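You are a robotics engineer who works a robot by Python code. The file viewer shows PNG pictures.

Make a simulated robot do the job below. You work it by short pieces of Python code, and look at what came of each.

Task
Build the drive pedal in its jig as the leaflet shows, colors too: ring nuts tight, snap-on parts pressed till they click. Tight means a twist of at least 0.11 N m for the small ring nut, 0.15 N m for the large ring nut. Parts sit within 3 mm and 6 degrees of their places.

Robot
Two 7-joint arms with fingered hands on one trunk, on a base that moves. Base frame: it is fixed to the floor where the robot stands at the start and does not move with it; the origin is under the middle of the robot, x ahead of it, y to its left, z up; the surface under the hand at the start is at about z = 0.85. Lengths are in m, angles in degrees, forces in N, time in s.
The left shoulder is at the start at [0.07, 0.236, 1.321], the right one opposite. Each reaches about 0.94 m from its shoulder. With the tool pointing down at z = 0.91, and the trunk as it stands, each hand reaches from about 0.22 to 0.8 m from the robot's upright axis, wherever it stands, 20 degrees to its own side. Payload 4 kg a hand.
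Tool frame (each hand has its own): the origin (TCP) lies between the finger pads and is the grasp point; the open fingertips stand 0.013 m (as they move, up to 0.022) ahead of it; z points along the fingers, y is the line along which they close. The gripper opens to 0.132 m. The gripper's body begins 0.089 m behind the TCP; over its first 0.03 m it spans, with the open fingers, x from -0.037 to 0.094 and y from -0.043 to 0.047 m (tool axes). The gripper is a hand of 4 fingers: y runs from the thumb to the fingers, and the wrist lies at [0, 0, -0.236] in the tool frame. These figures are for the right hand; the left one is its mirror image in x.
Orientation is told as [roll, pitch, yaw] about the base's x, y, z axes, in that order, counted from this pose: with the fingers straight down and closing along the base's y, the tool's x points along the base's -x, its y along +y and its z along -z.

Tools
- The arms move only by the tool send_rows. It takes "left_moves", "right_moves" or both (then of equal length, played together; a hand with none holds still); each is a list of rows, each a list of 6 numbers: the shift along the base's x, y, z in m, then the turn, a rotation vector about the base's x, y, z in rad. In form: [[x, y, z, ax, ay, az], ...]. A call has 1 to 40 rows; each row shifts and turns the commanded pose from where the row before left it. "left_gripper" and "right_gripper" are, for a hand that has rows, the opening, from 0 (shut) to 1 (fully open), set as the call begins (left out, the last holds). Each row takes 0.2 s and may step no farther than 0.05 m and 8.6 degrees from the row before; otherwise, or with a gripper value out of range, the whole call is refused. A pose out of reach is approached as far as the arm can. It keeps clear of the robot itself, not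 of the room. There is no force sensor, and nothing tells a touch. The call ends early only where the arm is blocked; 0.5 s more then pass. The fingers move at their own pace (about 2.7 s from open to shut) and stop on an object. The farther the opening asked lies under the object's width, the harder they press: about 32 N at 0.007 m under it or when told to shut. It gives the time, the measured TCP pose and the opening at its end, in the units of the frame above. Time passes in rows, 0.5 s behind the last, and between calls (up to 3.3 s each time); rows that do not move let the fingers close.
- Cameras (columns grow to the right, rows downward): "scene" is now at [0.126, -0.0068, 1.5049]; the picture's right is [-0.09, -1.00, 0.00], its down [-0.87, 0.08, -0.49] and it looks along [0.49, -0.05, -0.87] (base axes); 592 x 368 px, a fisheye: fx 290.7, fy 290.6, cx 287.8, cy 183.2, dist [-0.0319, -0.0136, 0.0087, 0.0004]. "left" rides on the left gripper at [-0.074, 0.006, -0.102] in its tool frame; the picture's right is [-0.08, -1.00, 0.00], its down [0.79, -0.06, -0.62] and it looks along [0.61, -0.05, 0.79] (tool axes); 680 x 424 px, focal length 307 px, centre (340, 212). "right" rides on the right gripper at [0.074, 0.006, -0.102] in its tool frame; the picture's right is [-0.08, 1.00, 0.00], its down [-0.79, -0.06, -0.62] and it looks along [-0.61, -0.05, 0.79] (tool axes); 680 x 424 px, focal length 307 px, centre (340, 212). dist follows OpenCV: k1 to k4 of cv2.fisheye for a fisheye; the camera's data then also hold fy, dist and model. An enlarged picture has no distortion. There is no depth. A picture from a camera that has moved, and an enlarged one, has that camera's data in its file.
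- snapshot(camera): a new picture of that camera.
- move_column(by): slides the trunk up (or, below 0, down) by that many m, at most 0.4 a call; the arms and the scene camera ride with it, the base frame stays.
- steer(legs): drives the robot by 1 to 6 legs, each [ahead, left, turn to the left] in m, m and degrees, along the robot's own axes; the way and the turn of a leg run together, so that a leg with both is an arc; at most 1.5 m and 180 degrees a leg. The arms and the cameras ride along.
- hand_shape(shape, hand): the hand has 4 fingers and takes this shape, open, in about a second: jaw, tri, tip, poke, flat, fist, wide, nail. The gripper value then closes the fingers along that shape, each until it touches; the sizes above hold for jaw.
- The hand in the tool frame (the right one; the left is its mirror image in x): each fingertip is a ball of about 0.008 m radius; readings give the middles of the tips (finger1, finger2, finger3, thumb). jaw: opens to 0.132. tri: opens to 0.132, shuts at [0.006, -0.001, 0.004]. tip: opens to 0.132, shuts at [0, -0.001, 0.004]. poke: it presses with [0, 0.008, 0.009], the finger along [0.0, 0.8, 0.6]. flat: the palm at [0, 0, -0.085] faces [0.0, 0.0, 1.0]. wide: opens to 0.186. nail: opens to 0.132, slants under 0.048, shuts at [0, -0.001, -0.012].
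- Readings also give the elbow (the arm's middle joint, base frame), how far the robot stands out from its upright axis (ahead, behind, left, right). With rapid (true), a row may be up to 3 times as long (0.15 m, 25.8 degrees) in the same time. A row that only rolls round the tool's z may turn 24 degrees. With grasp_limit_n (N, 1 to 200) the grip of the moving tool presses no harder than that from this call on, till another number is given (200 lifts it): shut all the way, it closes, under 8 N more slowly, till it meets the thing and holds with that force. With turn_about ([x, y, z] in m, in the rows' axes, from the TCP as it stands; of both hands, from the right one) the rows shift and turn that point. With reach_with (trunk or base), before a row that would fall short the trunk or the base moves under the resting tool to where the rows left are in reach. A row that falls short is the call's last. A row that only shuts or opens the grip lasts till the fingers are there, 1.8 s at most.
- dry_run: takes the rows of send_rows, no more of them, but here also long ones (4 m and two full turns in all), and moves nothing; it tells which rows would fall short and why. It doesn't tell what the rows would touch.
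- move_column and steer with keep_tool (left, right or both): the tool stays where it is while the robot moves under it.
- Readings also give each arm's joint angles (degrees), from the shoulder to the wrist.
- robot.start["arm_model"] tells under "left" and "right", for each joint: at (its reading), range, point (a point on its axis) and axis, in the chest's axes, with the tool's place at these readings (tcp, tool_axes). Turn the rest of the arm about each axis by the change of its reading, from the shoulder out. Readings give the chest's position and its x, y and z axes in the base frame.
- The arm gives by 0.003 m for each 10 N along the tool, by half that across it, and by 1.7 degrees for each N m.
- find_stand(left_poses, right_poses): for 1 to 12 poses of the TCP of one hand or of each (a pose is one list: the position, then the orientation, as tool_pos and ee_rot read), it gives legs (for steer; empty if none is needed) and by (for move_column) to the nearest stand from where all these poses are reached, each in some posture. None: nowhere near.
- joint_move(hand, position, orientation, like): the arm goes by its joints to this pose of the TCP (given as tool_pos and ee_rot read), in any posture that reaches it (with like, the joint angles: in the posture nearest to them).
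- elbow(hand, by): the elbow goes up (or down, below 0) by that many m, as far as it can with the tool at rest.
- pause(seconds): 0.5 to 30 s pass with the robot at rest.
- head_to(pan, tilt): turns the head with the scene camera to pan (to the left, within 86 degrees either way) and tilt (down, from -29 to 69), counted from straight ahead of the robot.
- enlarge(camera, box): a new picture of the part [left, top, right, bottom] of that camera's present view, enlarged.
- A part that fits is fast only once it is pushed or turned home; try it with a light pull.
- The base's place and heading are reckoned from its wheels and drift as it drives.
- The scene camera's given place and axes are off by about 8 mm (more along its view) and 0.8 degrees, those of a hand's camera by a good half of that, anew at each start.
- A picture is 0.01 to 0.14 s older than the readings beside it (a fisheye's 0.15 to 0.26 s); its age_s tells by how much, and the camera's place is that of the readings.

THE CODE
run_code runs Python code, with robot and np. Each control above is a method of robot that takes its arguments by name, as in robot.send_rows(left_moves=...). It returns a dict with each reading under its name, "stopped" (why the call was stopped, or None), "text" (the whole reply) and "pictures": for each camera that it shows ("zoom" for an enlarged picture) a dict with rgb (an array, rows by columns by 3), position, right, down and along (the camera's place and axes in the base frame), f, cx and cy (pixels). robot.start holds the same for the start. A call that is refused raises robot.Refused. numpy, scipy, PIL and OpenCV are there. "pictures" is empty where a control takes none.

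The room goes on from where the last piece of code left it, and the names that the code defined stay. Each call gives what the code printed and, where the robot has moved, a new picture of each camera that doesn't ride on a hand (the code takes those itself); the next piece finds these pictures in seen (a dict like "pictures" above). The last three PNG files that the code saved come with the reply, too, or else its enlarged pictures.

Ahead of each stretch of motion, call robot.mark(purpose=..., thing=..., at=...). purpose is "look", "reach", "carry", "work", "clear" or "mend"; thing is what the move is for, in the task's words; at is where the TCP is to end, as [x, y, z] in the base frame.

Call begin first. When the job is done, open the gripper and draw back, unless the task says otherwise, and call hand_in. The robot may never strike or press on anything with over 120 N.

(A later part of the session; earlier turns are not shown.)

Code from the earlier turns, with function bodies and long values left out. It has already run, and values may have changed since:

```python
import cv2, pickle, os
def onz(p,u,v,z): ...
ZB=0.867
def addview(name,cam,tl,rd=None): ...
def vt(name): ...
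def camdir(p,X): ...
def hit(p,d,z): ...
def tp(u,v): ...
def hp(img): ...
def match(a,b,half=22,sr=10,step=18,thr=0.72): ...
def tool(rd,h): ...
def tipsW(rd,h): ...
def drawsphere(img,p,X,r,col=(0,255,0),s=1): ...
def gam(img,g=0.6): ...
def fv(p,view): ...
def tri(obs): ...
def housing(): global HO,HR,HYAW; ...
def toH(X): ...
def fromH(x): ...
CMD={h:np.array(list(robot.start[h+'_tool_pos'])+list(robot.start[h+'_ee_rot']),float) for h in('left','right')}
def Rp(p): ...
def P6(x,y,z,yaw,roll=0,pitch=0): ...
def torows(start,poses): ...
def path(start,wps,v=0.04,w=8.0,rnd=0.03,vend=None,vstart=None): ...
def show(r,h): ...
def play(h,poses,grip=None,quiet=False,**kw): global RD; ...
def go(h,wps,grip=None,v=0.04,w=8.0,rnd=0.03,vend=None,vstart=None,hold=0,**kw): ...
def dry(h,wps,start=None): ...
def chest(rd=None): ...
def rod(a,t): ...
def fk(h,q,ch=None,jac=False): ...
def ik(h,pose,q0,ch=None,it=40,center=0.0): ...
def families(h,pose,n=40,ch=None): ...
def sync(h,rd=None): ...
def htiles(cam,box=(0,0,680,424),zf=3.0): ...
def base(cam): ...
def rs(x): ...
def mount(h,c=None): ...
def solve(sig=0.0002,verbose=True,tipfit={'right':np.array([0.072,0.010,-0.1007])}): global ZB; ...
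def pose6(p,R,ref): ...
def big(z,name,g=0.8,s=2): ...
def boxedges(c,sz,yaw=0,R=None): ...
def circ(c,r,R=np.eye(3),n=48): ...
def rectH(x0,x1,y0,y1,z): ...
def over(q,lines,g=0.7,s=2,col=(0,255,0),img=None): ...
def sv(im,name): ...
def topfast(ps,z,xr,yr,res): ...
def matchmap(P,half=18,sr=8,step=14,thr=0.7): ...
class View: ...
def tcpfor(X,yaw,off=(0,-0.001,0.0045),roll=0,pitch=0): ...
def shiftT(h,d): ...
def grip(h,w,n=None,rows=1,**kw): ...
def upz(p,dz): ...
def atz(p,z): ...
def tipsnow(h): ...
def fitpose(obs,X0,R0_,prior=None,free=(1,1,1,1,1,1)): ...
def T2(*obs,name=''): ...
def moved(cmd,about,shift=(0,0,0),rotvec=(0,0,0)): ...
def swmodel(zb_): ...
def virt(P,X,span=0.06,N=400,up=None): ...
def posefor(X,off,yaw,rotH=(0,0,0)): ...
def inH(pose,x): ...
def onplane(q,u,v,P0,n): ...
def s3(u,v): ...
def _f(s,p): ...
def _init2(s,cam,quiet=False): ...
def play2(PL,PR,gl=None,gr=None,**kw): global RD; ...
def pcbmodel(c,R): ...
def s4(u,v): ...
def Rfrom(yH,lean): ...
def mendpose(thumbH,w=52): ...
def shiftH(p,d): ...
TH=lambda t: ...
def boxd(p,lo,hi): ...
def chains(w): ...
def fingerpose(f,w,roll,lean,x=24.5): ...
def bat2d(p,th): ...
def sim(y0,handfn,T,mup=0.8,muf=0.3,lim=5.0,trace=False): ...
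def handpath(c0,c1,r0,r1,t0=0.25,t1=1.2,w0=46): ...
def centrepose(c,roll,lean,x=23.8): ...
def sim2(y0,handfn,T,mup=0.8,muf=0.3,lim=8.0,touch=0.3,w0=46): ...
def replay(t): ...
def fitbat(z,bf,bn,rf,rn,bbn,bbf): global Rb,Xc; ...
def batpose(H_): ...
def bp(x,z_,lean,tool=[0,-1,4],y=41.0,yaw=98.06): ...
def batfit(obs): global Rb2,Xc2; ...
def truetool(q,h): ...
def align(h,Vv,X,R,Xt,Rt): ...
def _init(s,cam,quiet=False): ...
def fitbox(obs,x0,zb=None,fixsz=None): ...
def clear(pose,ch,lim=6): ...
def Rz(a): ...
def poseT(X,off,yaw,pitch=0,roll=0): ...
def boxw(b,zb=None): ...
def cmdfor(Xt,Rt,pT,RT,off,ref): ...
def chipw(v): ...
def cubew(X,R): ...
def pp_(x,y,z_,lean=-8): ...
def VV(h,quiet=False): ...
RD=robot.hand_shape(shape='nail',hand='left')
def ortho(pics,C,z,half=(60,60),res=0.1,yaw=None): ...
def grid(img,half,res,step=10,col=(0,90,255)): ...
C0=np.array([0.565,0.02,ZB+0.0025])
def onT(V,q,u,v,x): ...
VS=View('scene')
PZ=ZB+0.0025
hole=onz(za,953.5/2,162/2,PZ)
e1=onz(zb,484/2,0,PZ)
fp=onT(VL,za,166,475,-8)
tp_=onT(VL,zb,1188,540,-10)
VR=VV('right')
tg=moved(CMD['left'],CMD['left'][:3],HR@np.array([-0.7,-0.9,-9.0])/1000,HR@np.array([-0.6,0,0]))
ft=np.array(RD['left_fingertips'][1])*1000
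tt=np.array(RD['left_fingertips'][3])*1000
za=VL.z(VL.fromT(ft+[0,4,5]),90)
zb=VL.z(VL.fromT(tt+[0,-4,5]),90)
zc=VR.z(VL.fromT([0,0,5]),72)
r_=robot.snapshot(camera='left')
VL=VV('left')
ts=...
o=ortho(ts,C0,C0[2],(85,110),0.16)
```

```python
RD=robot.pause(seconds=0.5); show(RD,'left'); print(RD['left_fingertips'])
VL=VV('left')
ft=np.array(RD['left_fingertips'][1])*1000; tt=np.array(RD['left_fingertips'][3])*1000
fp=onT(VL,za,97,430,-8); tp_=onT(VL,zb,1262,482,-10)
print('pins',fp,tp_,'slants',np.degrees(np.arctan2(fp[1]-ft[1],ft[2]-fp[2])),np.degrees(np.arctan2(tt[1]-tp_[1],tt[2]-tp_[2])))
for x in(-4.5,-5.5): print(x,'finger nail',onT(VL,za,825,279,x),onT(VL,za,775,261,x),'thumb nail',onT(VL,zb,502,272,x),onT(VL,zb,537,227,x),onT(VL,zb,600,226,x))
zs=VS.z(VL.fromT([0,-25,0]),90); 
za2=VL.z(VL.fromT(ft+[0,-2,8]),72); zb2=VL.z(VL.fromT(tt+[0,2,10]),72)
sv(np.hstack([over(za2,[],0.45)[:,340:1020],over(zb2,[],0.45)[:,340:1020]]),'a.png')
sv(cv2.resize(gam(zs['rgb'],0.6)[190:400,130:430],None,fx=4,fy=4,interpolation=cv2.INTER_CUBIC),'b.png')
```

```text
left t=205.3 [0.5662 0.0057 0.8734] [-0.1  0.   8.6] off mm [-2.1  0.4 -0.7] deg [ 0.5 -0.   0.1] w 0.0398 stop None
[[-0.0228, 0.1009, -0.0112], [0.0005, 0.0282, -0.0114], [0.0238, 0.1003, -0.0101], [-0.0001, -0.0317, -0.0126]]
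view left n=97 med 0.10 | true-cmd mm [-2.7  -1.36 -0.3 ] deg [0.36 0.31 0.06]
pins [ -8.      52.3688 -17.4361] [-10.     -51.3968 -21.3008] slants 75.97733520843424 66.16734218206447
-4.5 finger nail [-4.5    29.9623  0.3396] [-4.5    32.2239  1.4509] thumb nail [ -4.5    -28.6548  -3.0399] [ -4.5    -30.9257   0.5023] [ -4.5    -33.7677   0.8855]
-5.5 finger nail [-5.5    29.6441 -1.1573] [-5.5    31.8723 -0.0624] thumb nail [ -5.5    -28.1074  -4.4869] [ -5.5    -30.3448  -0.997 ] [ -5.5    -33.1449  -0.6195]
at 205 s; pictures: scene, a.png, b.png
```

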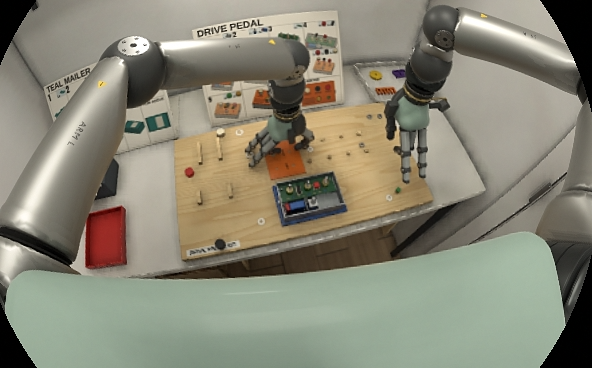

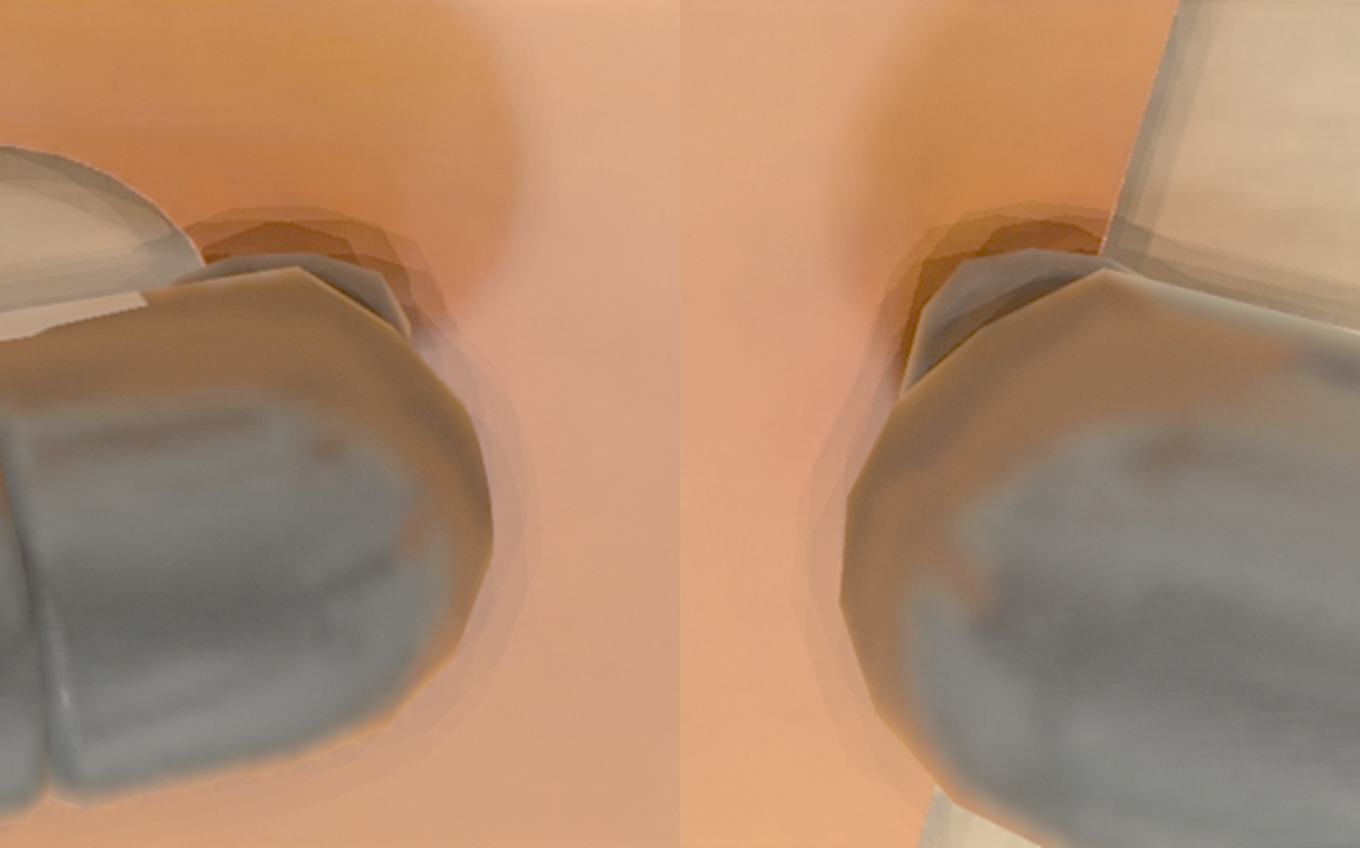

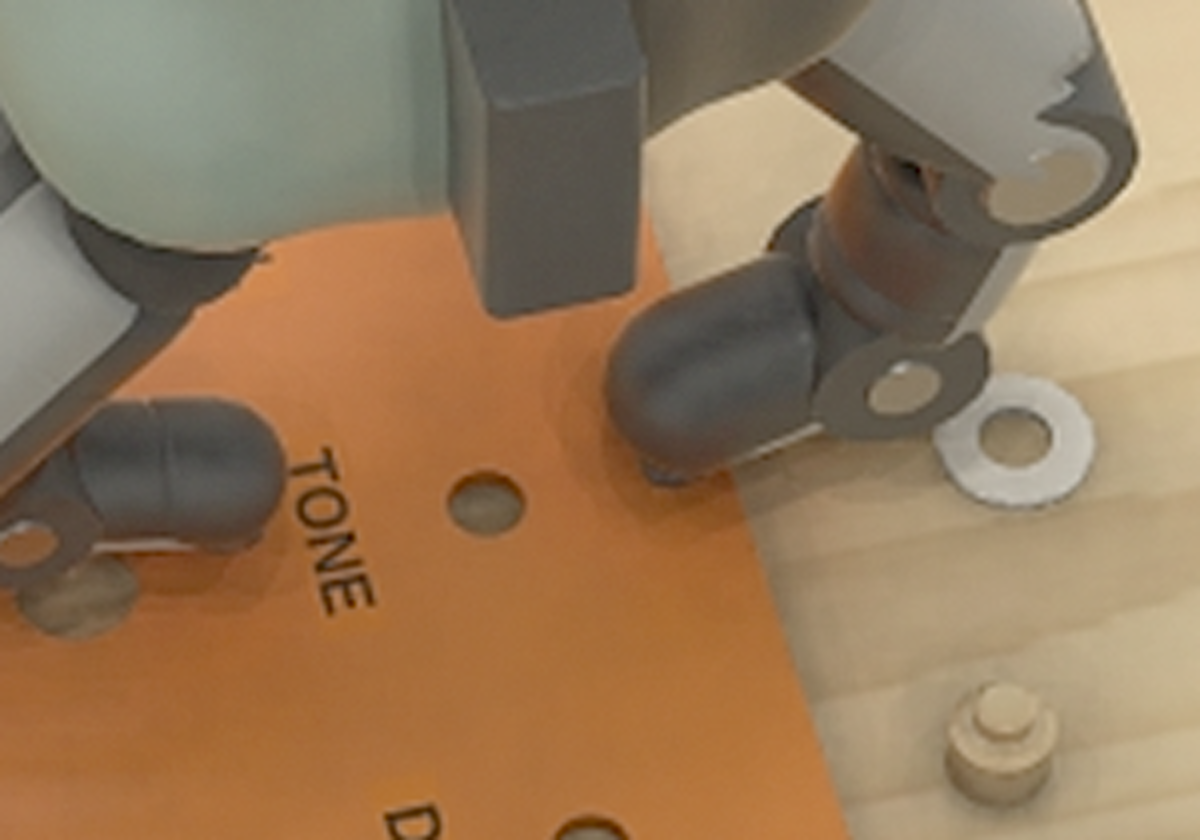

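```python
robot.mark(purpose='mend',thing='orange plate',at=[float(x) for x in CMD['left'][:3]])
base_pose=moved(CMD['left'],CMD['left'][:3],HR@np.array([0.3,1.7,0])/1000,HR@np.array([-0.7,0,0]))
play('left',[upz(base_pose,0.003),upz(base_pose,0.005),upz(base_pose,0.005),upz(base_pose,0.002),upz(base_pose,-0.0005)],grip=0.0575,grasp_limit_n=200)
print(RD['left_fingertips'])
VL=VV('left')
def shots():
    global ft,tt,za,zb,zc
    ft=np.array(RD['left_fingertips'][1])*1000; tt=np.array(RD['left_fingertips'][3])*1000
    za=VL.z(VL.fromT(ft+[0,-2,8]),72); zb=VL.z(VL.fromT(tt+[0,2,10]),72); zc=VR.z(VL.fromT([0,0,5]),72)
    sv(np.hstack([over(za,[],0.45)[:,340:1020],over(zb,[],0.45)[:,340:1020]]),'a.png')
    zs=VS.z(VL.fromT([0,0,0]),90)
    sv(cv2.resize(gam(zs['rgb'],0.6)[190:400,130:470],None,fx=4,fy=4,interpolation=cv2.INTER_CUBIC),'b.png')
    sv(cv2.resize(gam(zc['rgb'],0.6)[60:400,200:540],None,fx=3,fy=3,interpolation=cv2.INTER_CUBIC),'c.png')
    print('board at finger/thumb',[round(float((VL.fromT([0,y,0])[2]-ZB)*1000),2) for y in(33,-35)])
shots()
```

```text
left t=206.7 [0.5663 0.0073 0.875 ] [-1.2 -0.2  8.6] off mm [-2.1  0.2  1.4] deg [ 0.1 -0.2  0.1] w 0.0569 stop None
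[[-0.0232, 0.103, -0.0116], [-0.0003, 0.0362, -0.0047], [0.0236, 0.1023, -0.0125], [-0.0001, -0.0382, -0.0064]]
view left n=110 med 0.09 | true-cmd mm [-2.26 -1.26  1.92] deg [0.11 0.07 0.06]
board at finger/thumb [4.7, 6.12]
at 207 s; pictures: scene, a.png, b.png, c.png
```

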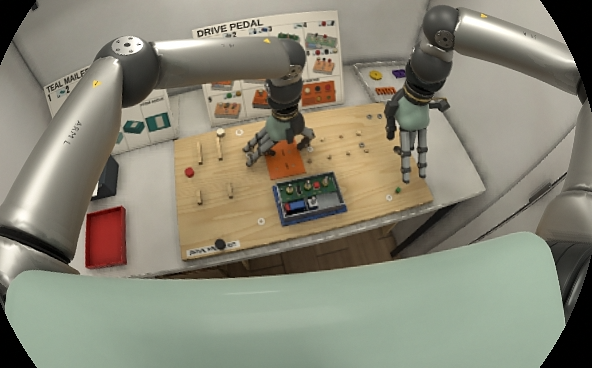

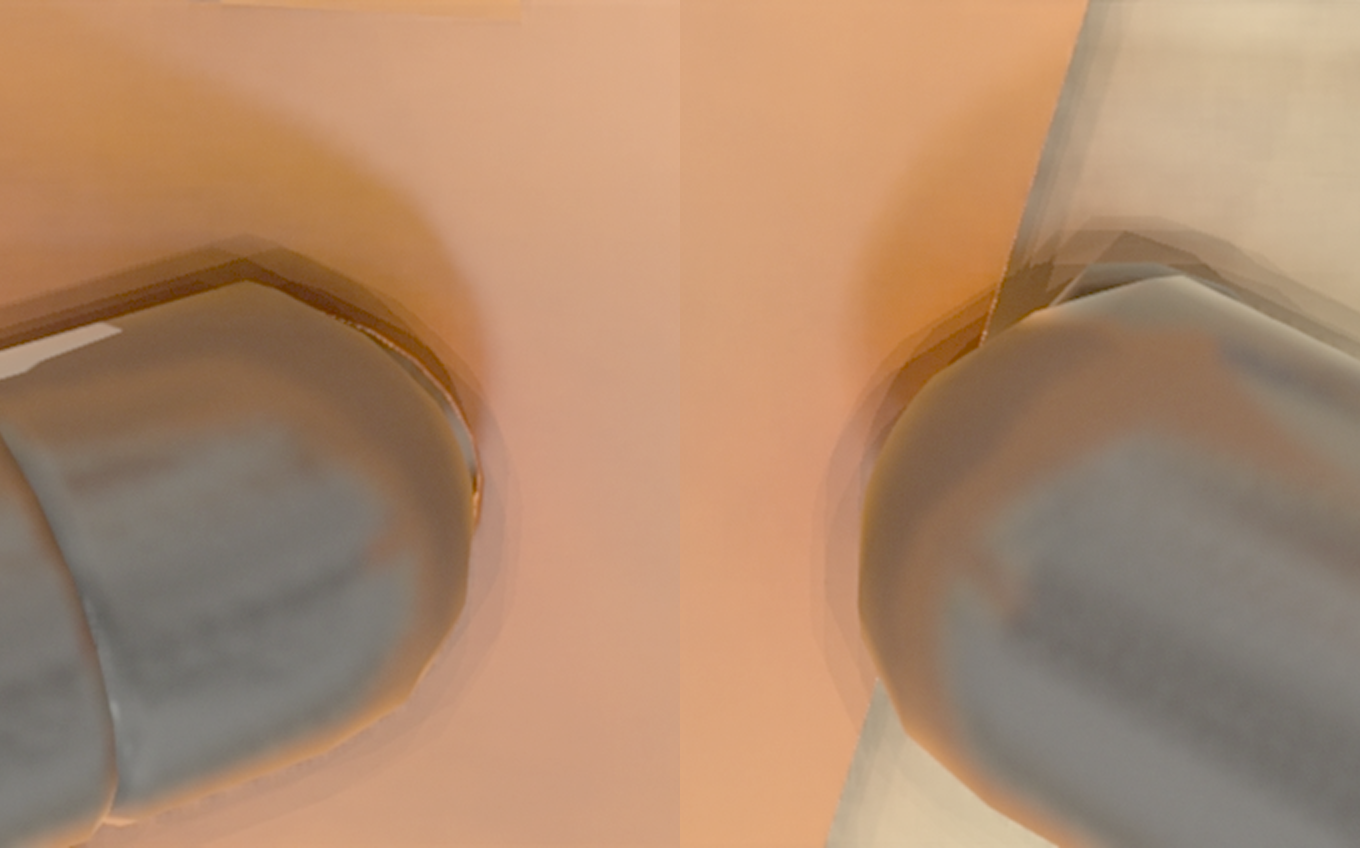

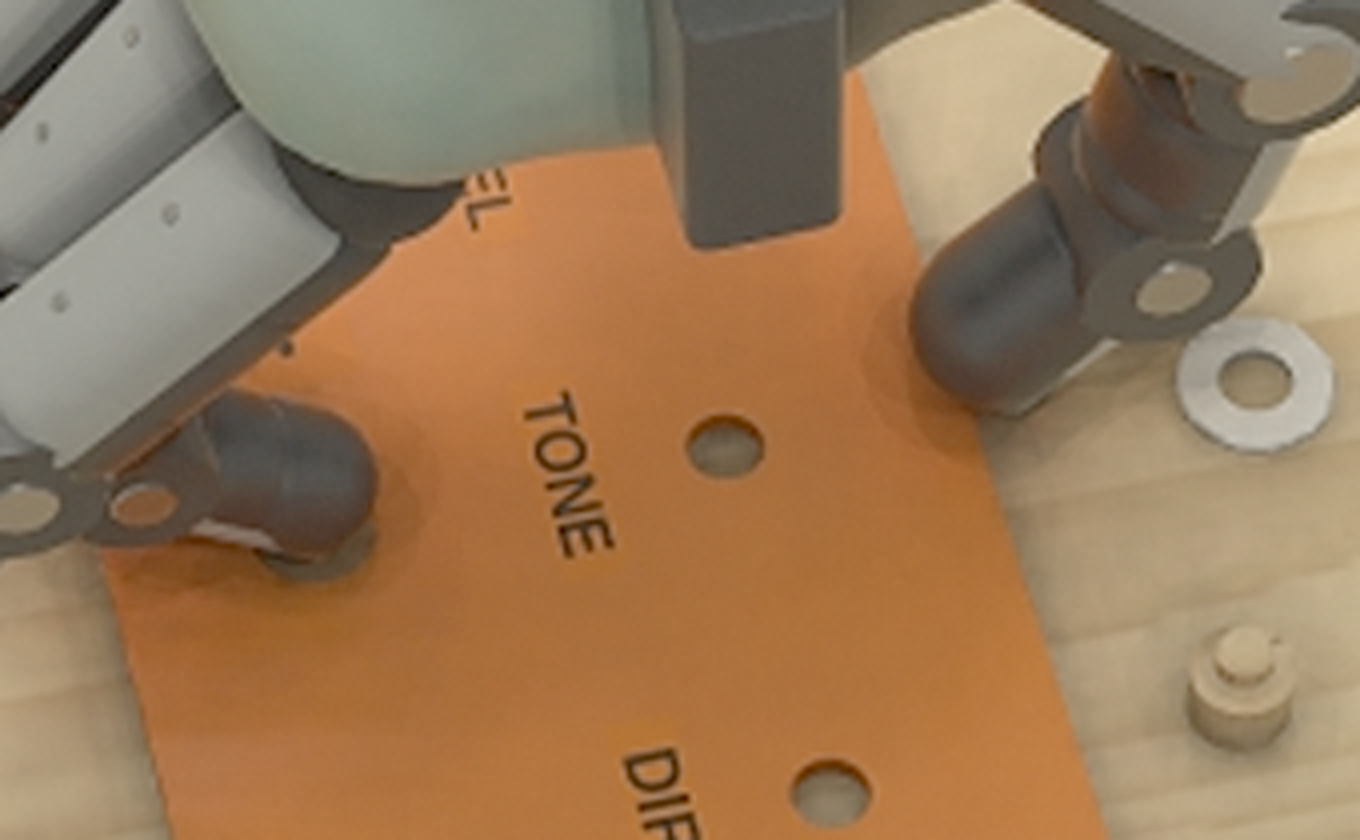

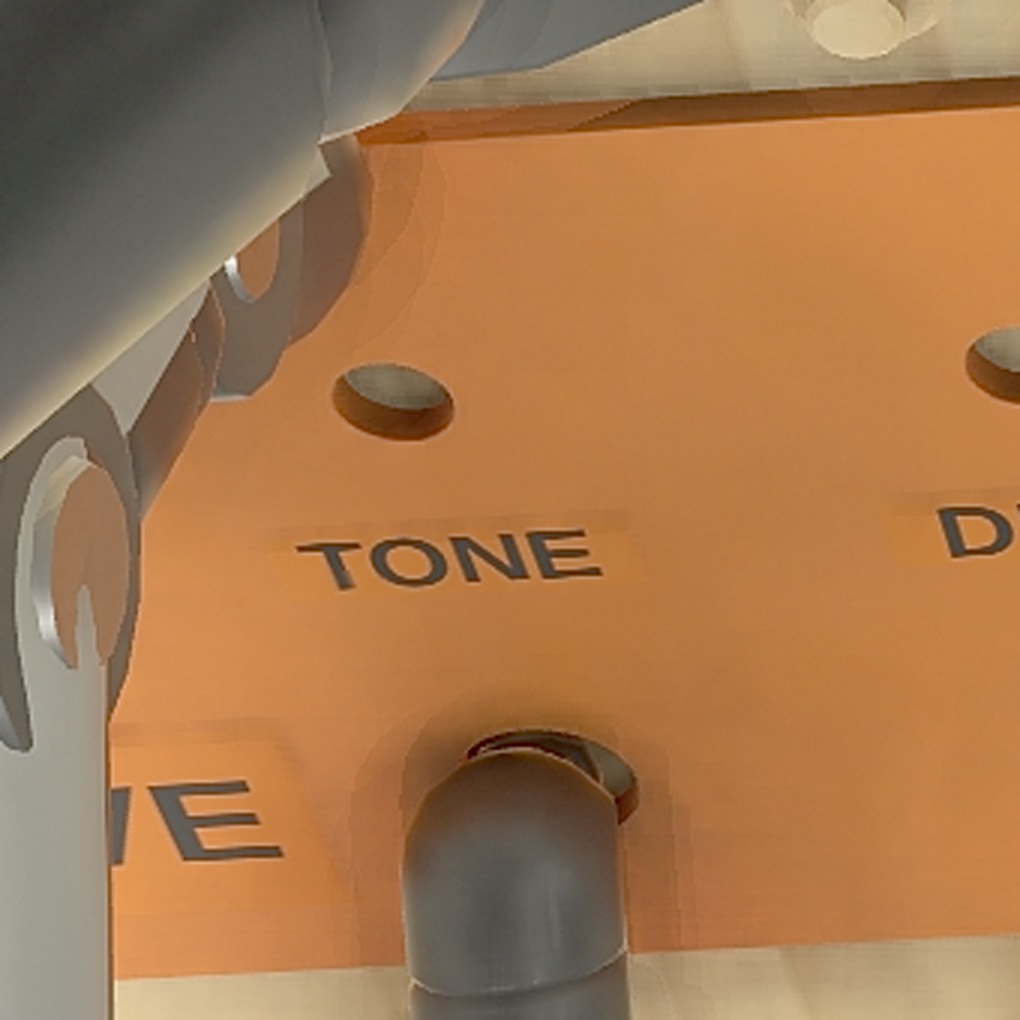

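```python
grip('left',0.0542,6)
VL=VV('left'); shots()
```

```text
left t=207.6 [0.5659 0.0067 0.874 ] [-1.3 -0.1  8.5] off mm [-2.5 -0.4  0.4] deg [-0.  -0.1 -0. ] w 0.0537 stop None
  tips [-0.0005, 0.0351, -0.0071] [-0.0003, -0.0375, -0.0077]
view left n=94 med 0.09 | true-cmd mm [-2.9  -1.51 -0.24] deg [0.05 0.11 0.  ]
board at finger/thumb [2.51, 4.0]
at 208 s; pictures: scene, a.png, b.png, c.png
```

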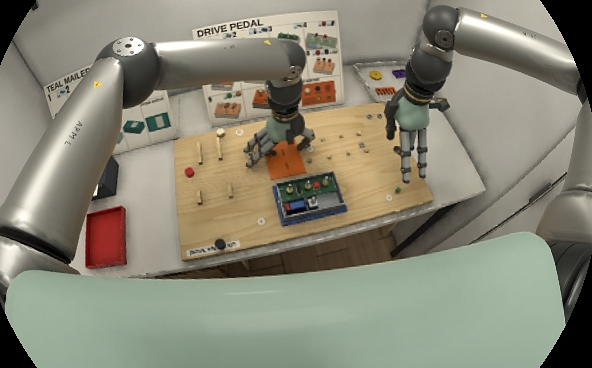

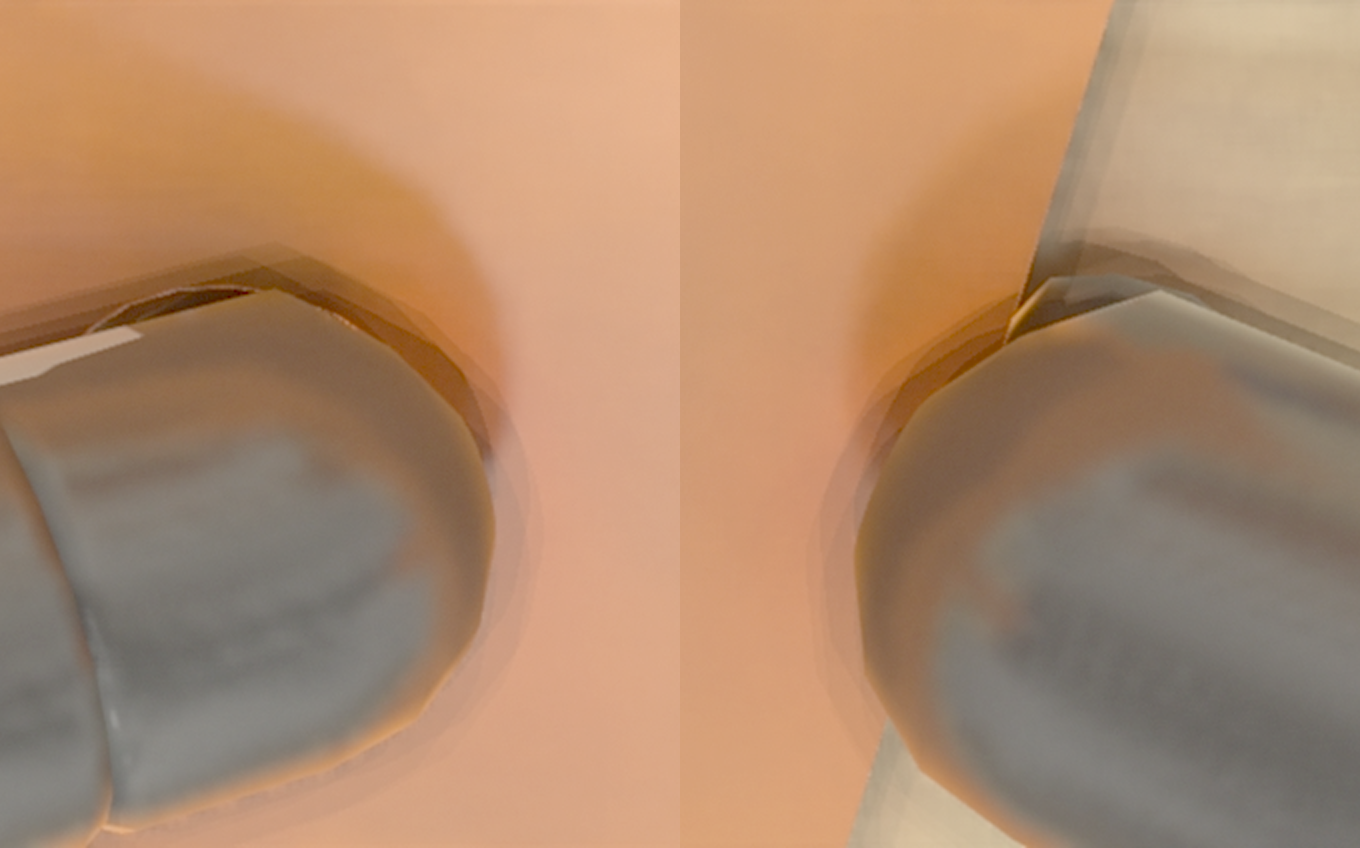

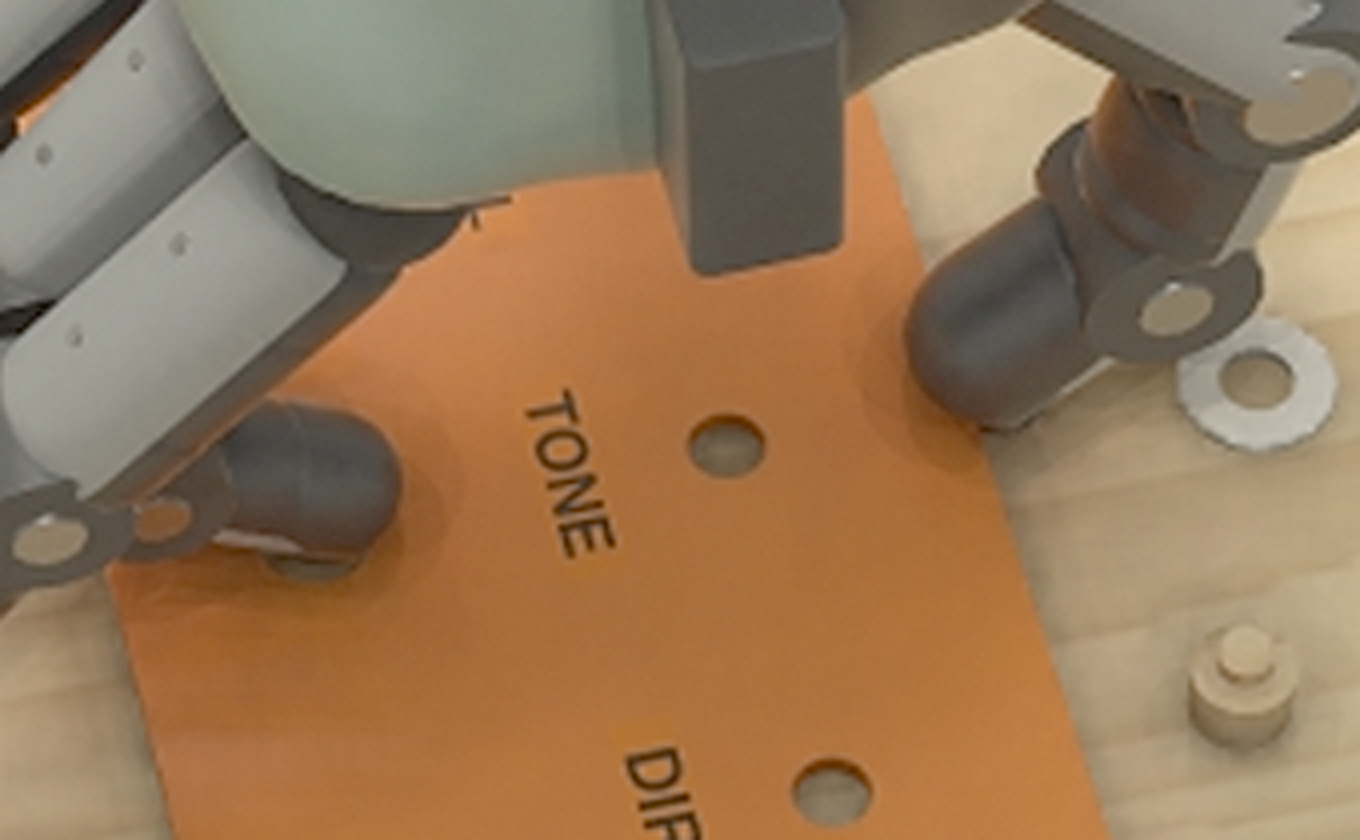

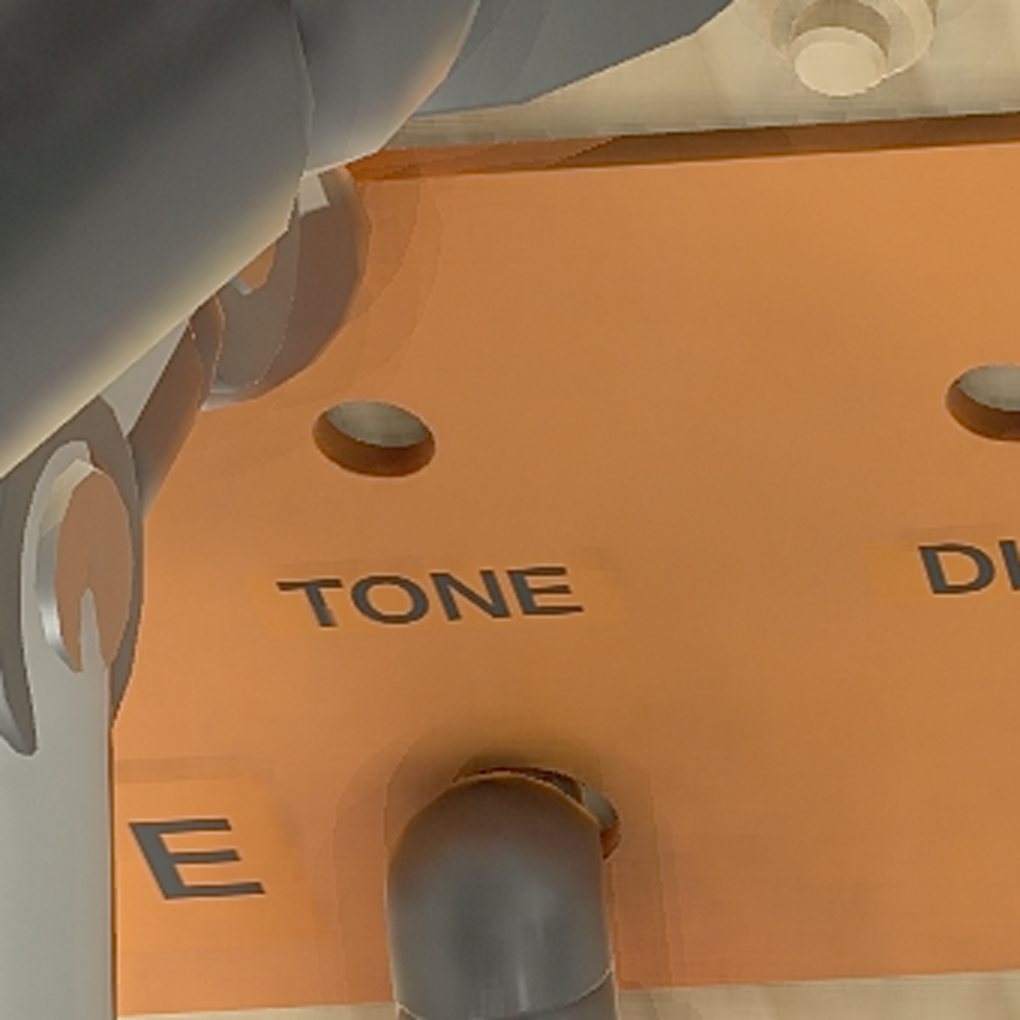

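```python
robot.mark(purpose='carry',thing='orange plate',at=[0.4237,-0.0364,0.935])
c0=CMD['left'].copy()
play('left',[upz(c0,z) for z in(0.002,0.006,0.011,0.015)])
print(RD['left_fingertips'])
VL=VV('left'); shots()
```

```text
left t=208.8 [0.5658 0.0071 0.888 ] [-1.3 -0.1  8.6] off mm [-2.6  0.  -0.6] deg [-0.  -0.1  0.1] w 0.0537 stop None
[[-0.0228, 0.1025, -0.0128], [-0.0005, 0.0351, -0.0071], [0.0236, 0.1023, -0.0125], [-0.0001, -0.0366, -0.01]]
view left n=170 med 0.11 | true-cmd mm [-2.52 -1.19 -1.07] deg [0.02 0.09 0.06]
board at finger/thumb [16.66, 18.18]
at 209 s; pictures: scene, a.png, b.png, c.png
```

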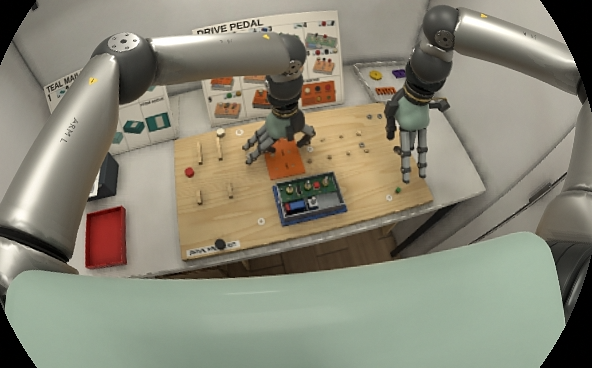

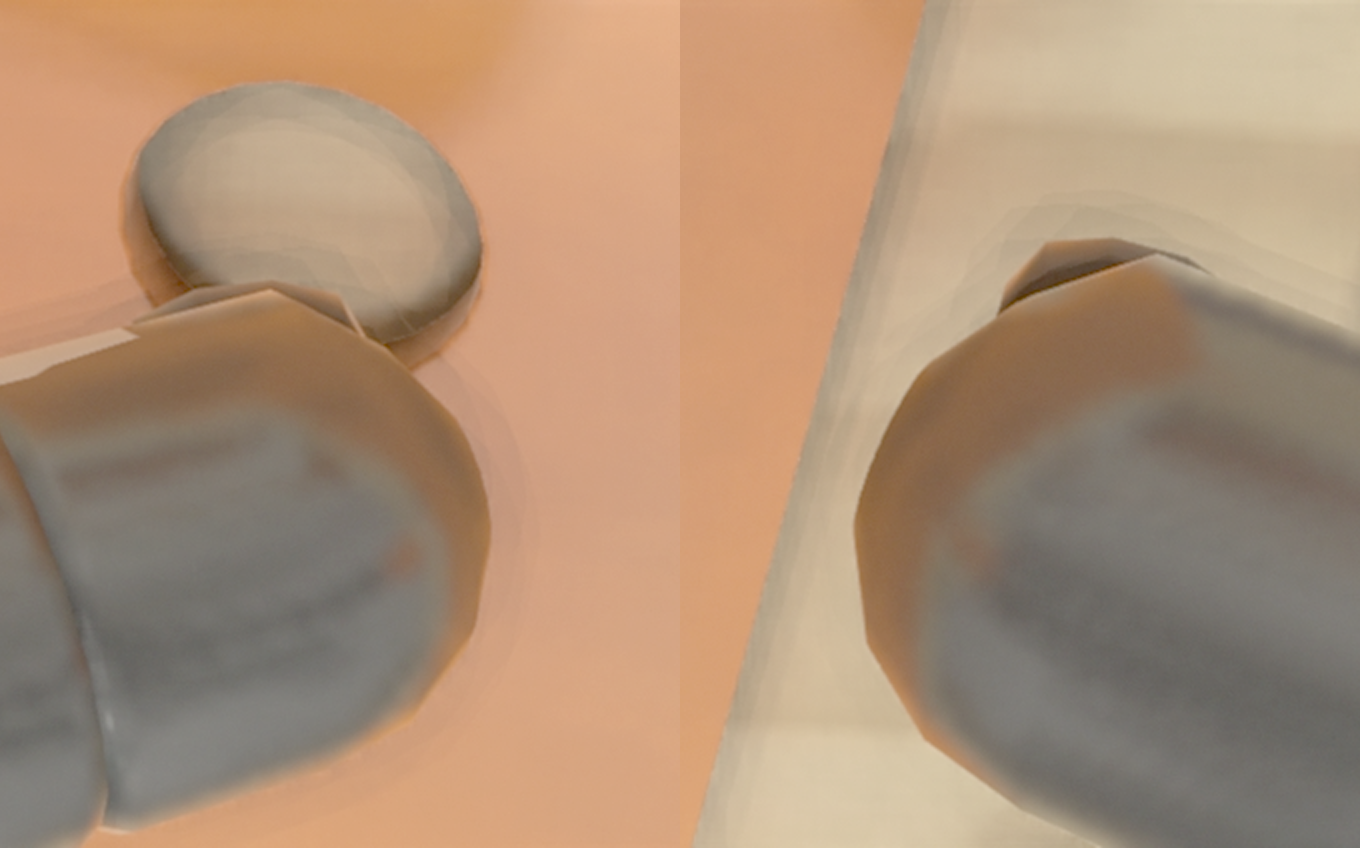

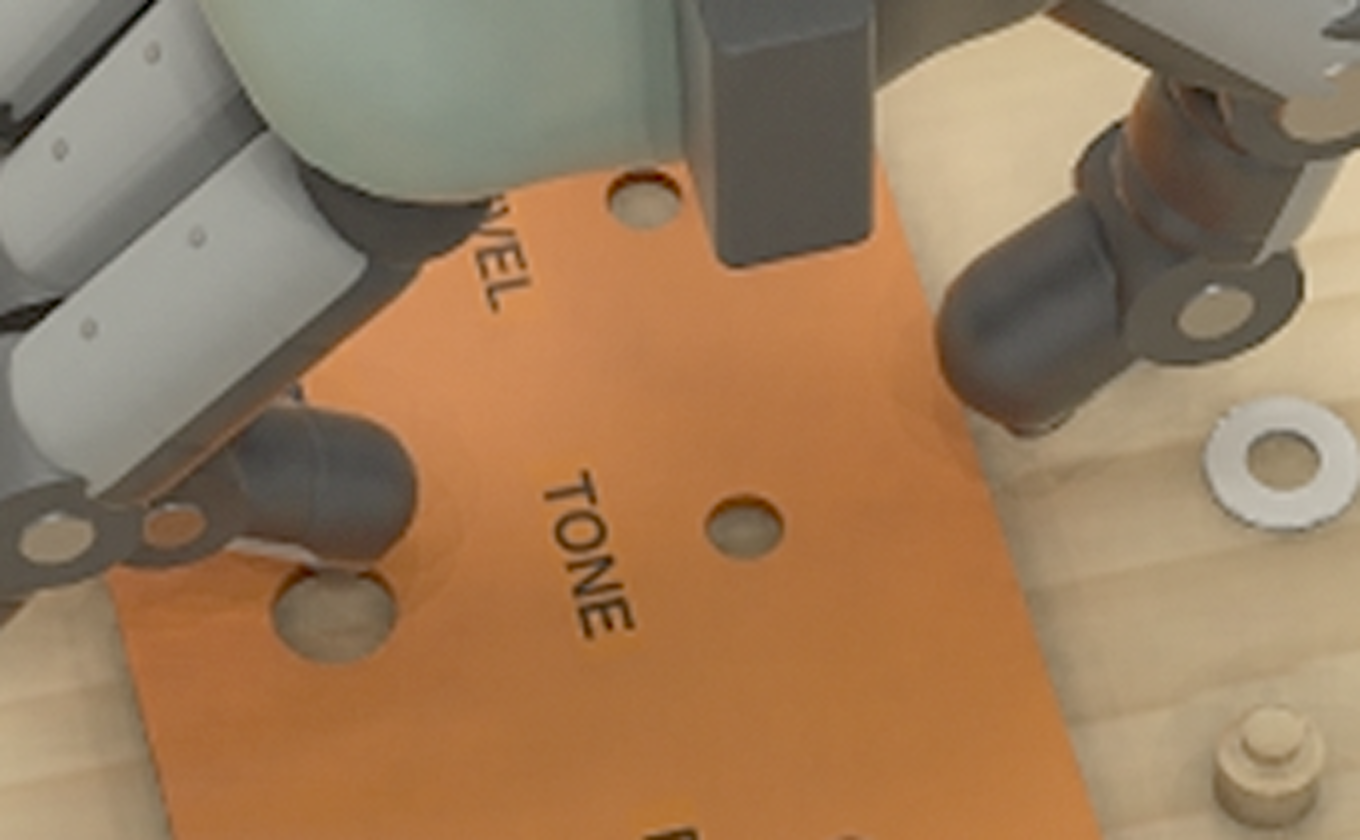

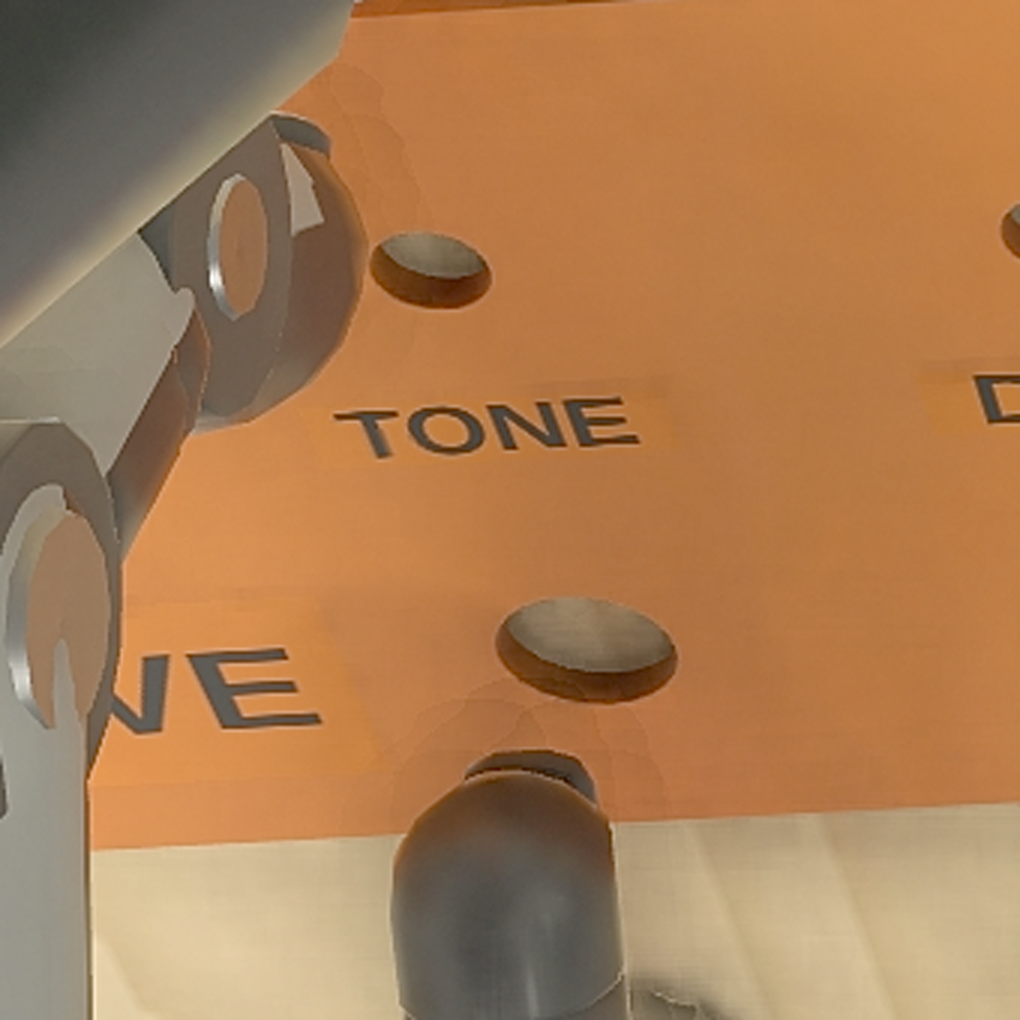

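```python
def orange(img):
    a_=img.astype(float); return (a_[...,0]-a_[...,1])/(a_[...,0]+a_[...,1]+20)
def holefit(V,X,r,n=None,size=90,thr=0.19,dbg=False):
    """centre of a hole of the plate near X (on its top face), from the outer rim"""
    q=V.z(X,size); return q
ts=[VL.z(C0+HR@np.array([x,y,0])/1000,120) for x,y in[(-46,21),(-46,-22),(0,25),(0,-45),(0,-15),(40,-25),(-70,40),(-70,-45)]]
o=ortho(ts,C0,C0[2],(85,60),0.14); sv(grid(o,(85,60),0.14),'o.png')
print((VL.p-C0)@HR*1000)
```

```text
[ -1.1142 -14.1026  14.8977]
at 209 s; pictures: o.png
```

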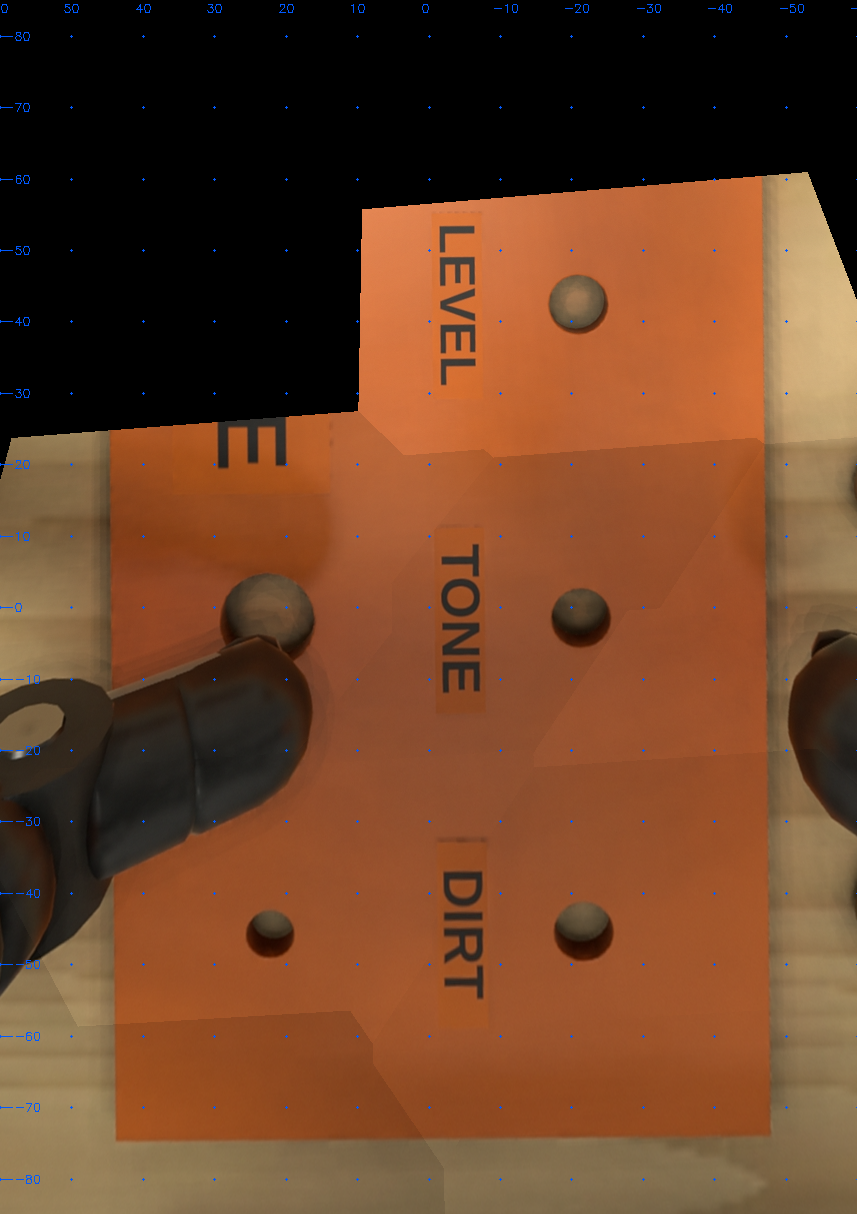

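```python
robot.mark(purpose='mend',thing='orange plate',at=[0.5668,0.0165,0.868])
b0=moved(CMD['left'],CMD['left'][:3],HR@np.array([-0.8,0.8,0])/1000,HR@np.array([0.3,0,0])); b0[2]=0.8742
b1=shiftH(b0,[0,11,-0.3])
play('left',[upz(b0,0.010),upz(b0,0.005),upz(b0,0.0015),b0,shiftH(b0,[0,3,-0.2]),shiftH(b0,[0,8,-0.3]),b1],grip=0.0575)
print(RD['left_fingertips'])
VL=VV('left'); shots()
```

```text
left t=210.4 [0.5636 0.017  0.8744] [-1.3 -0.1  8.5] off mm [-2.4 -1.6  0.5] deg [-0.3 -0.1 -0. ] w 0.0564 stop None
[[-0.0228, 0.1025, -0.0128], [-0.0003, 0.0347, -0.0051], [0.0236, 0.1023, -0.0125], [-0.0005, -0.0376, -0.0062]]
view left n=126 med 0.10 | true-cmd mm [-2.93 -3.23  1.42] deg [-0.28  0.09 -0.05]
board at finger/thumb [4.42, 5.94]
at 210 s; pictures: scene, a.png, b.png, c.png
```

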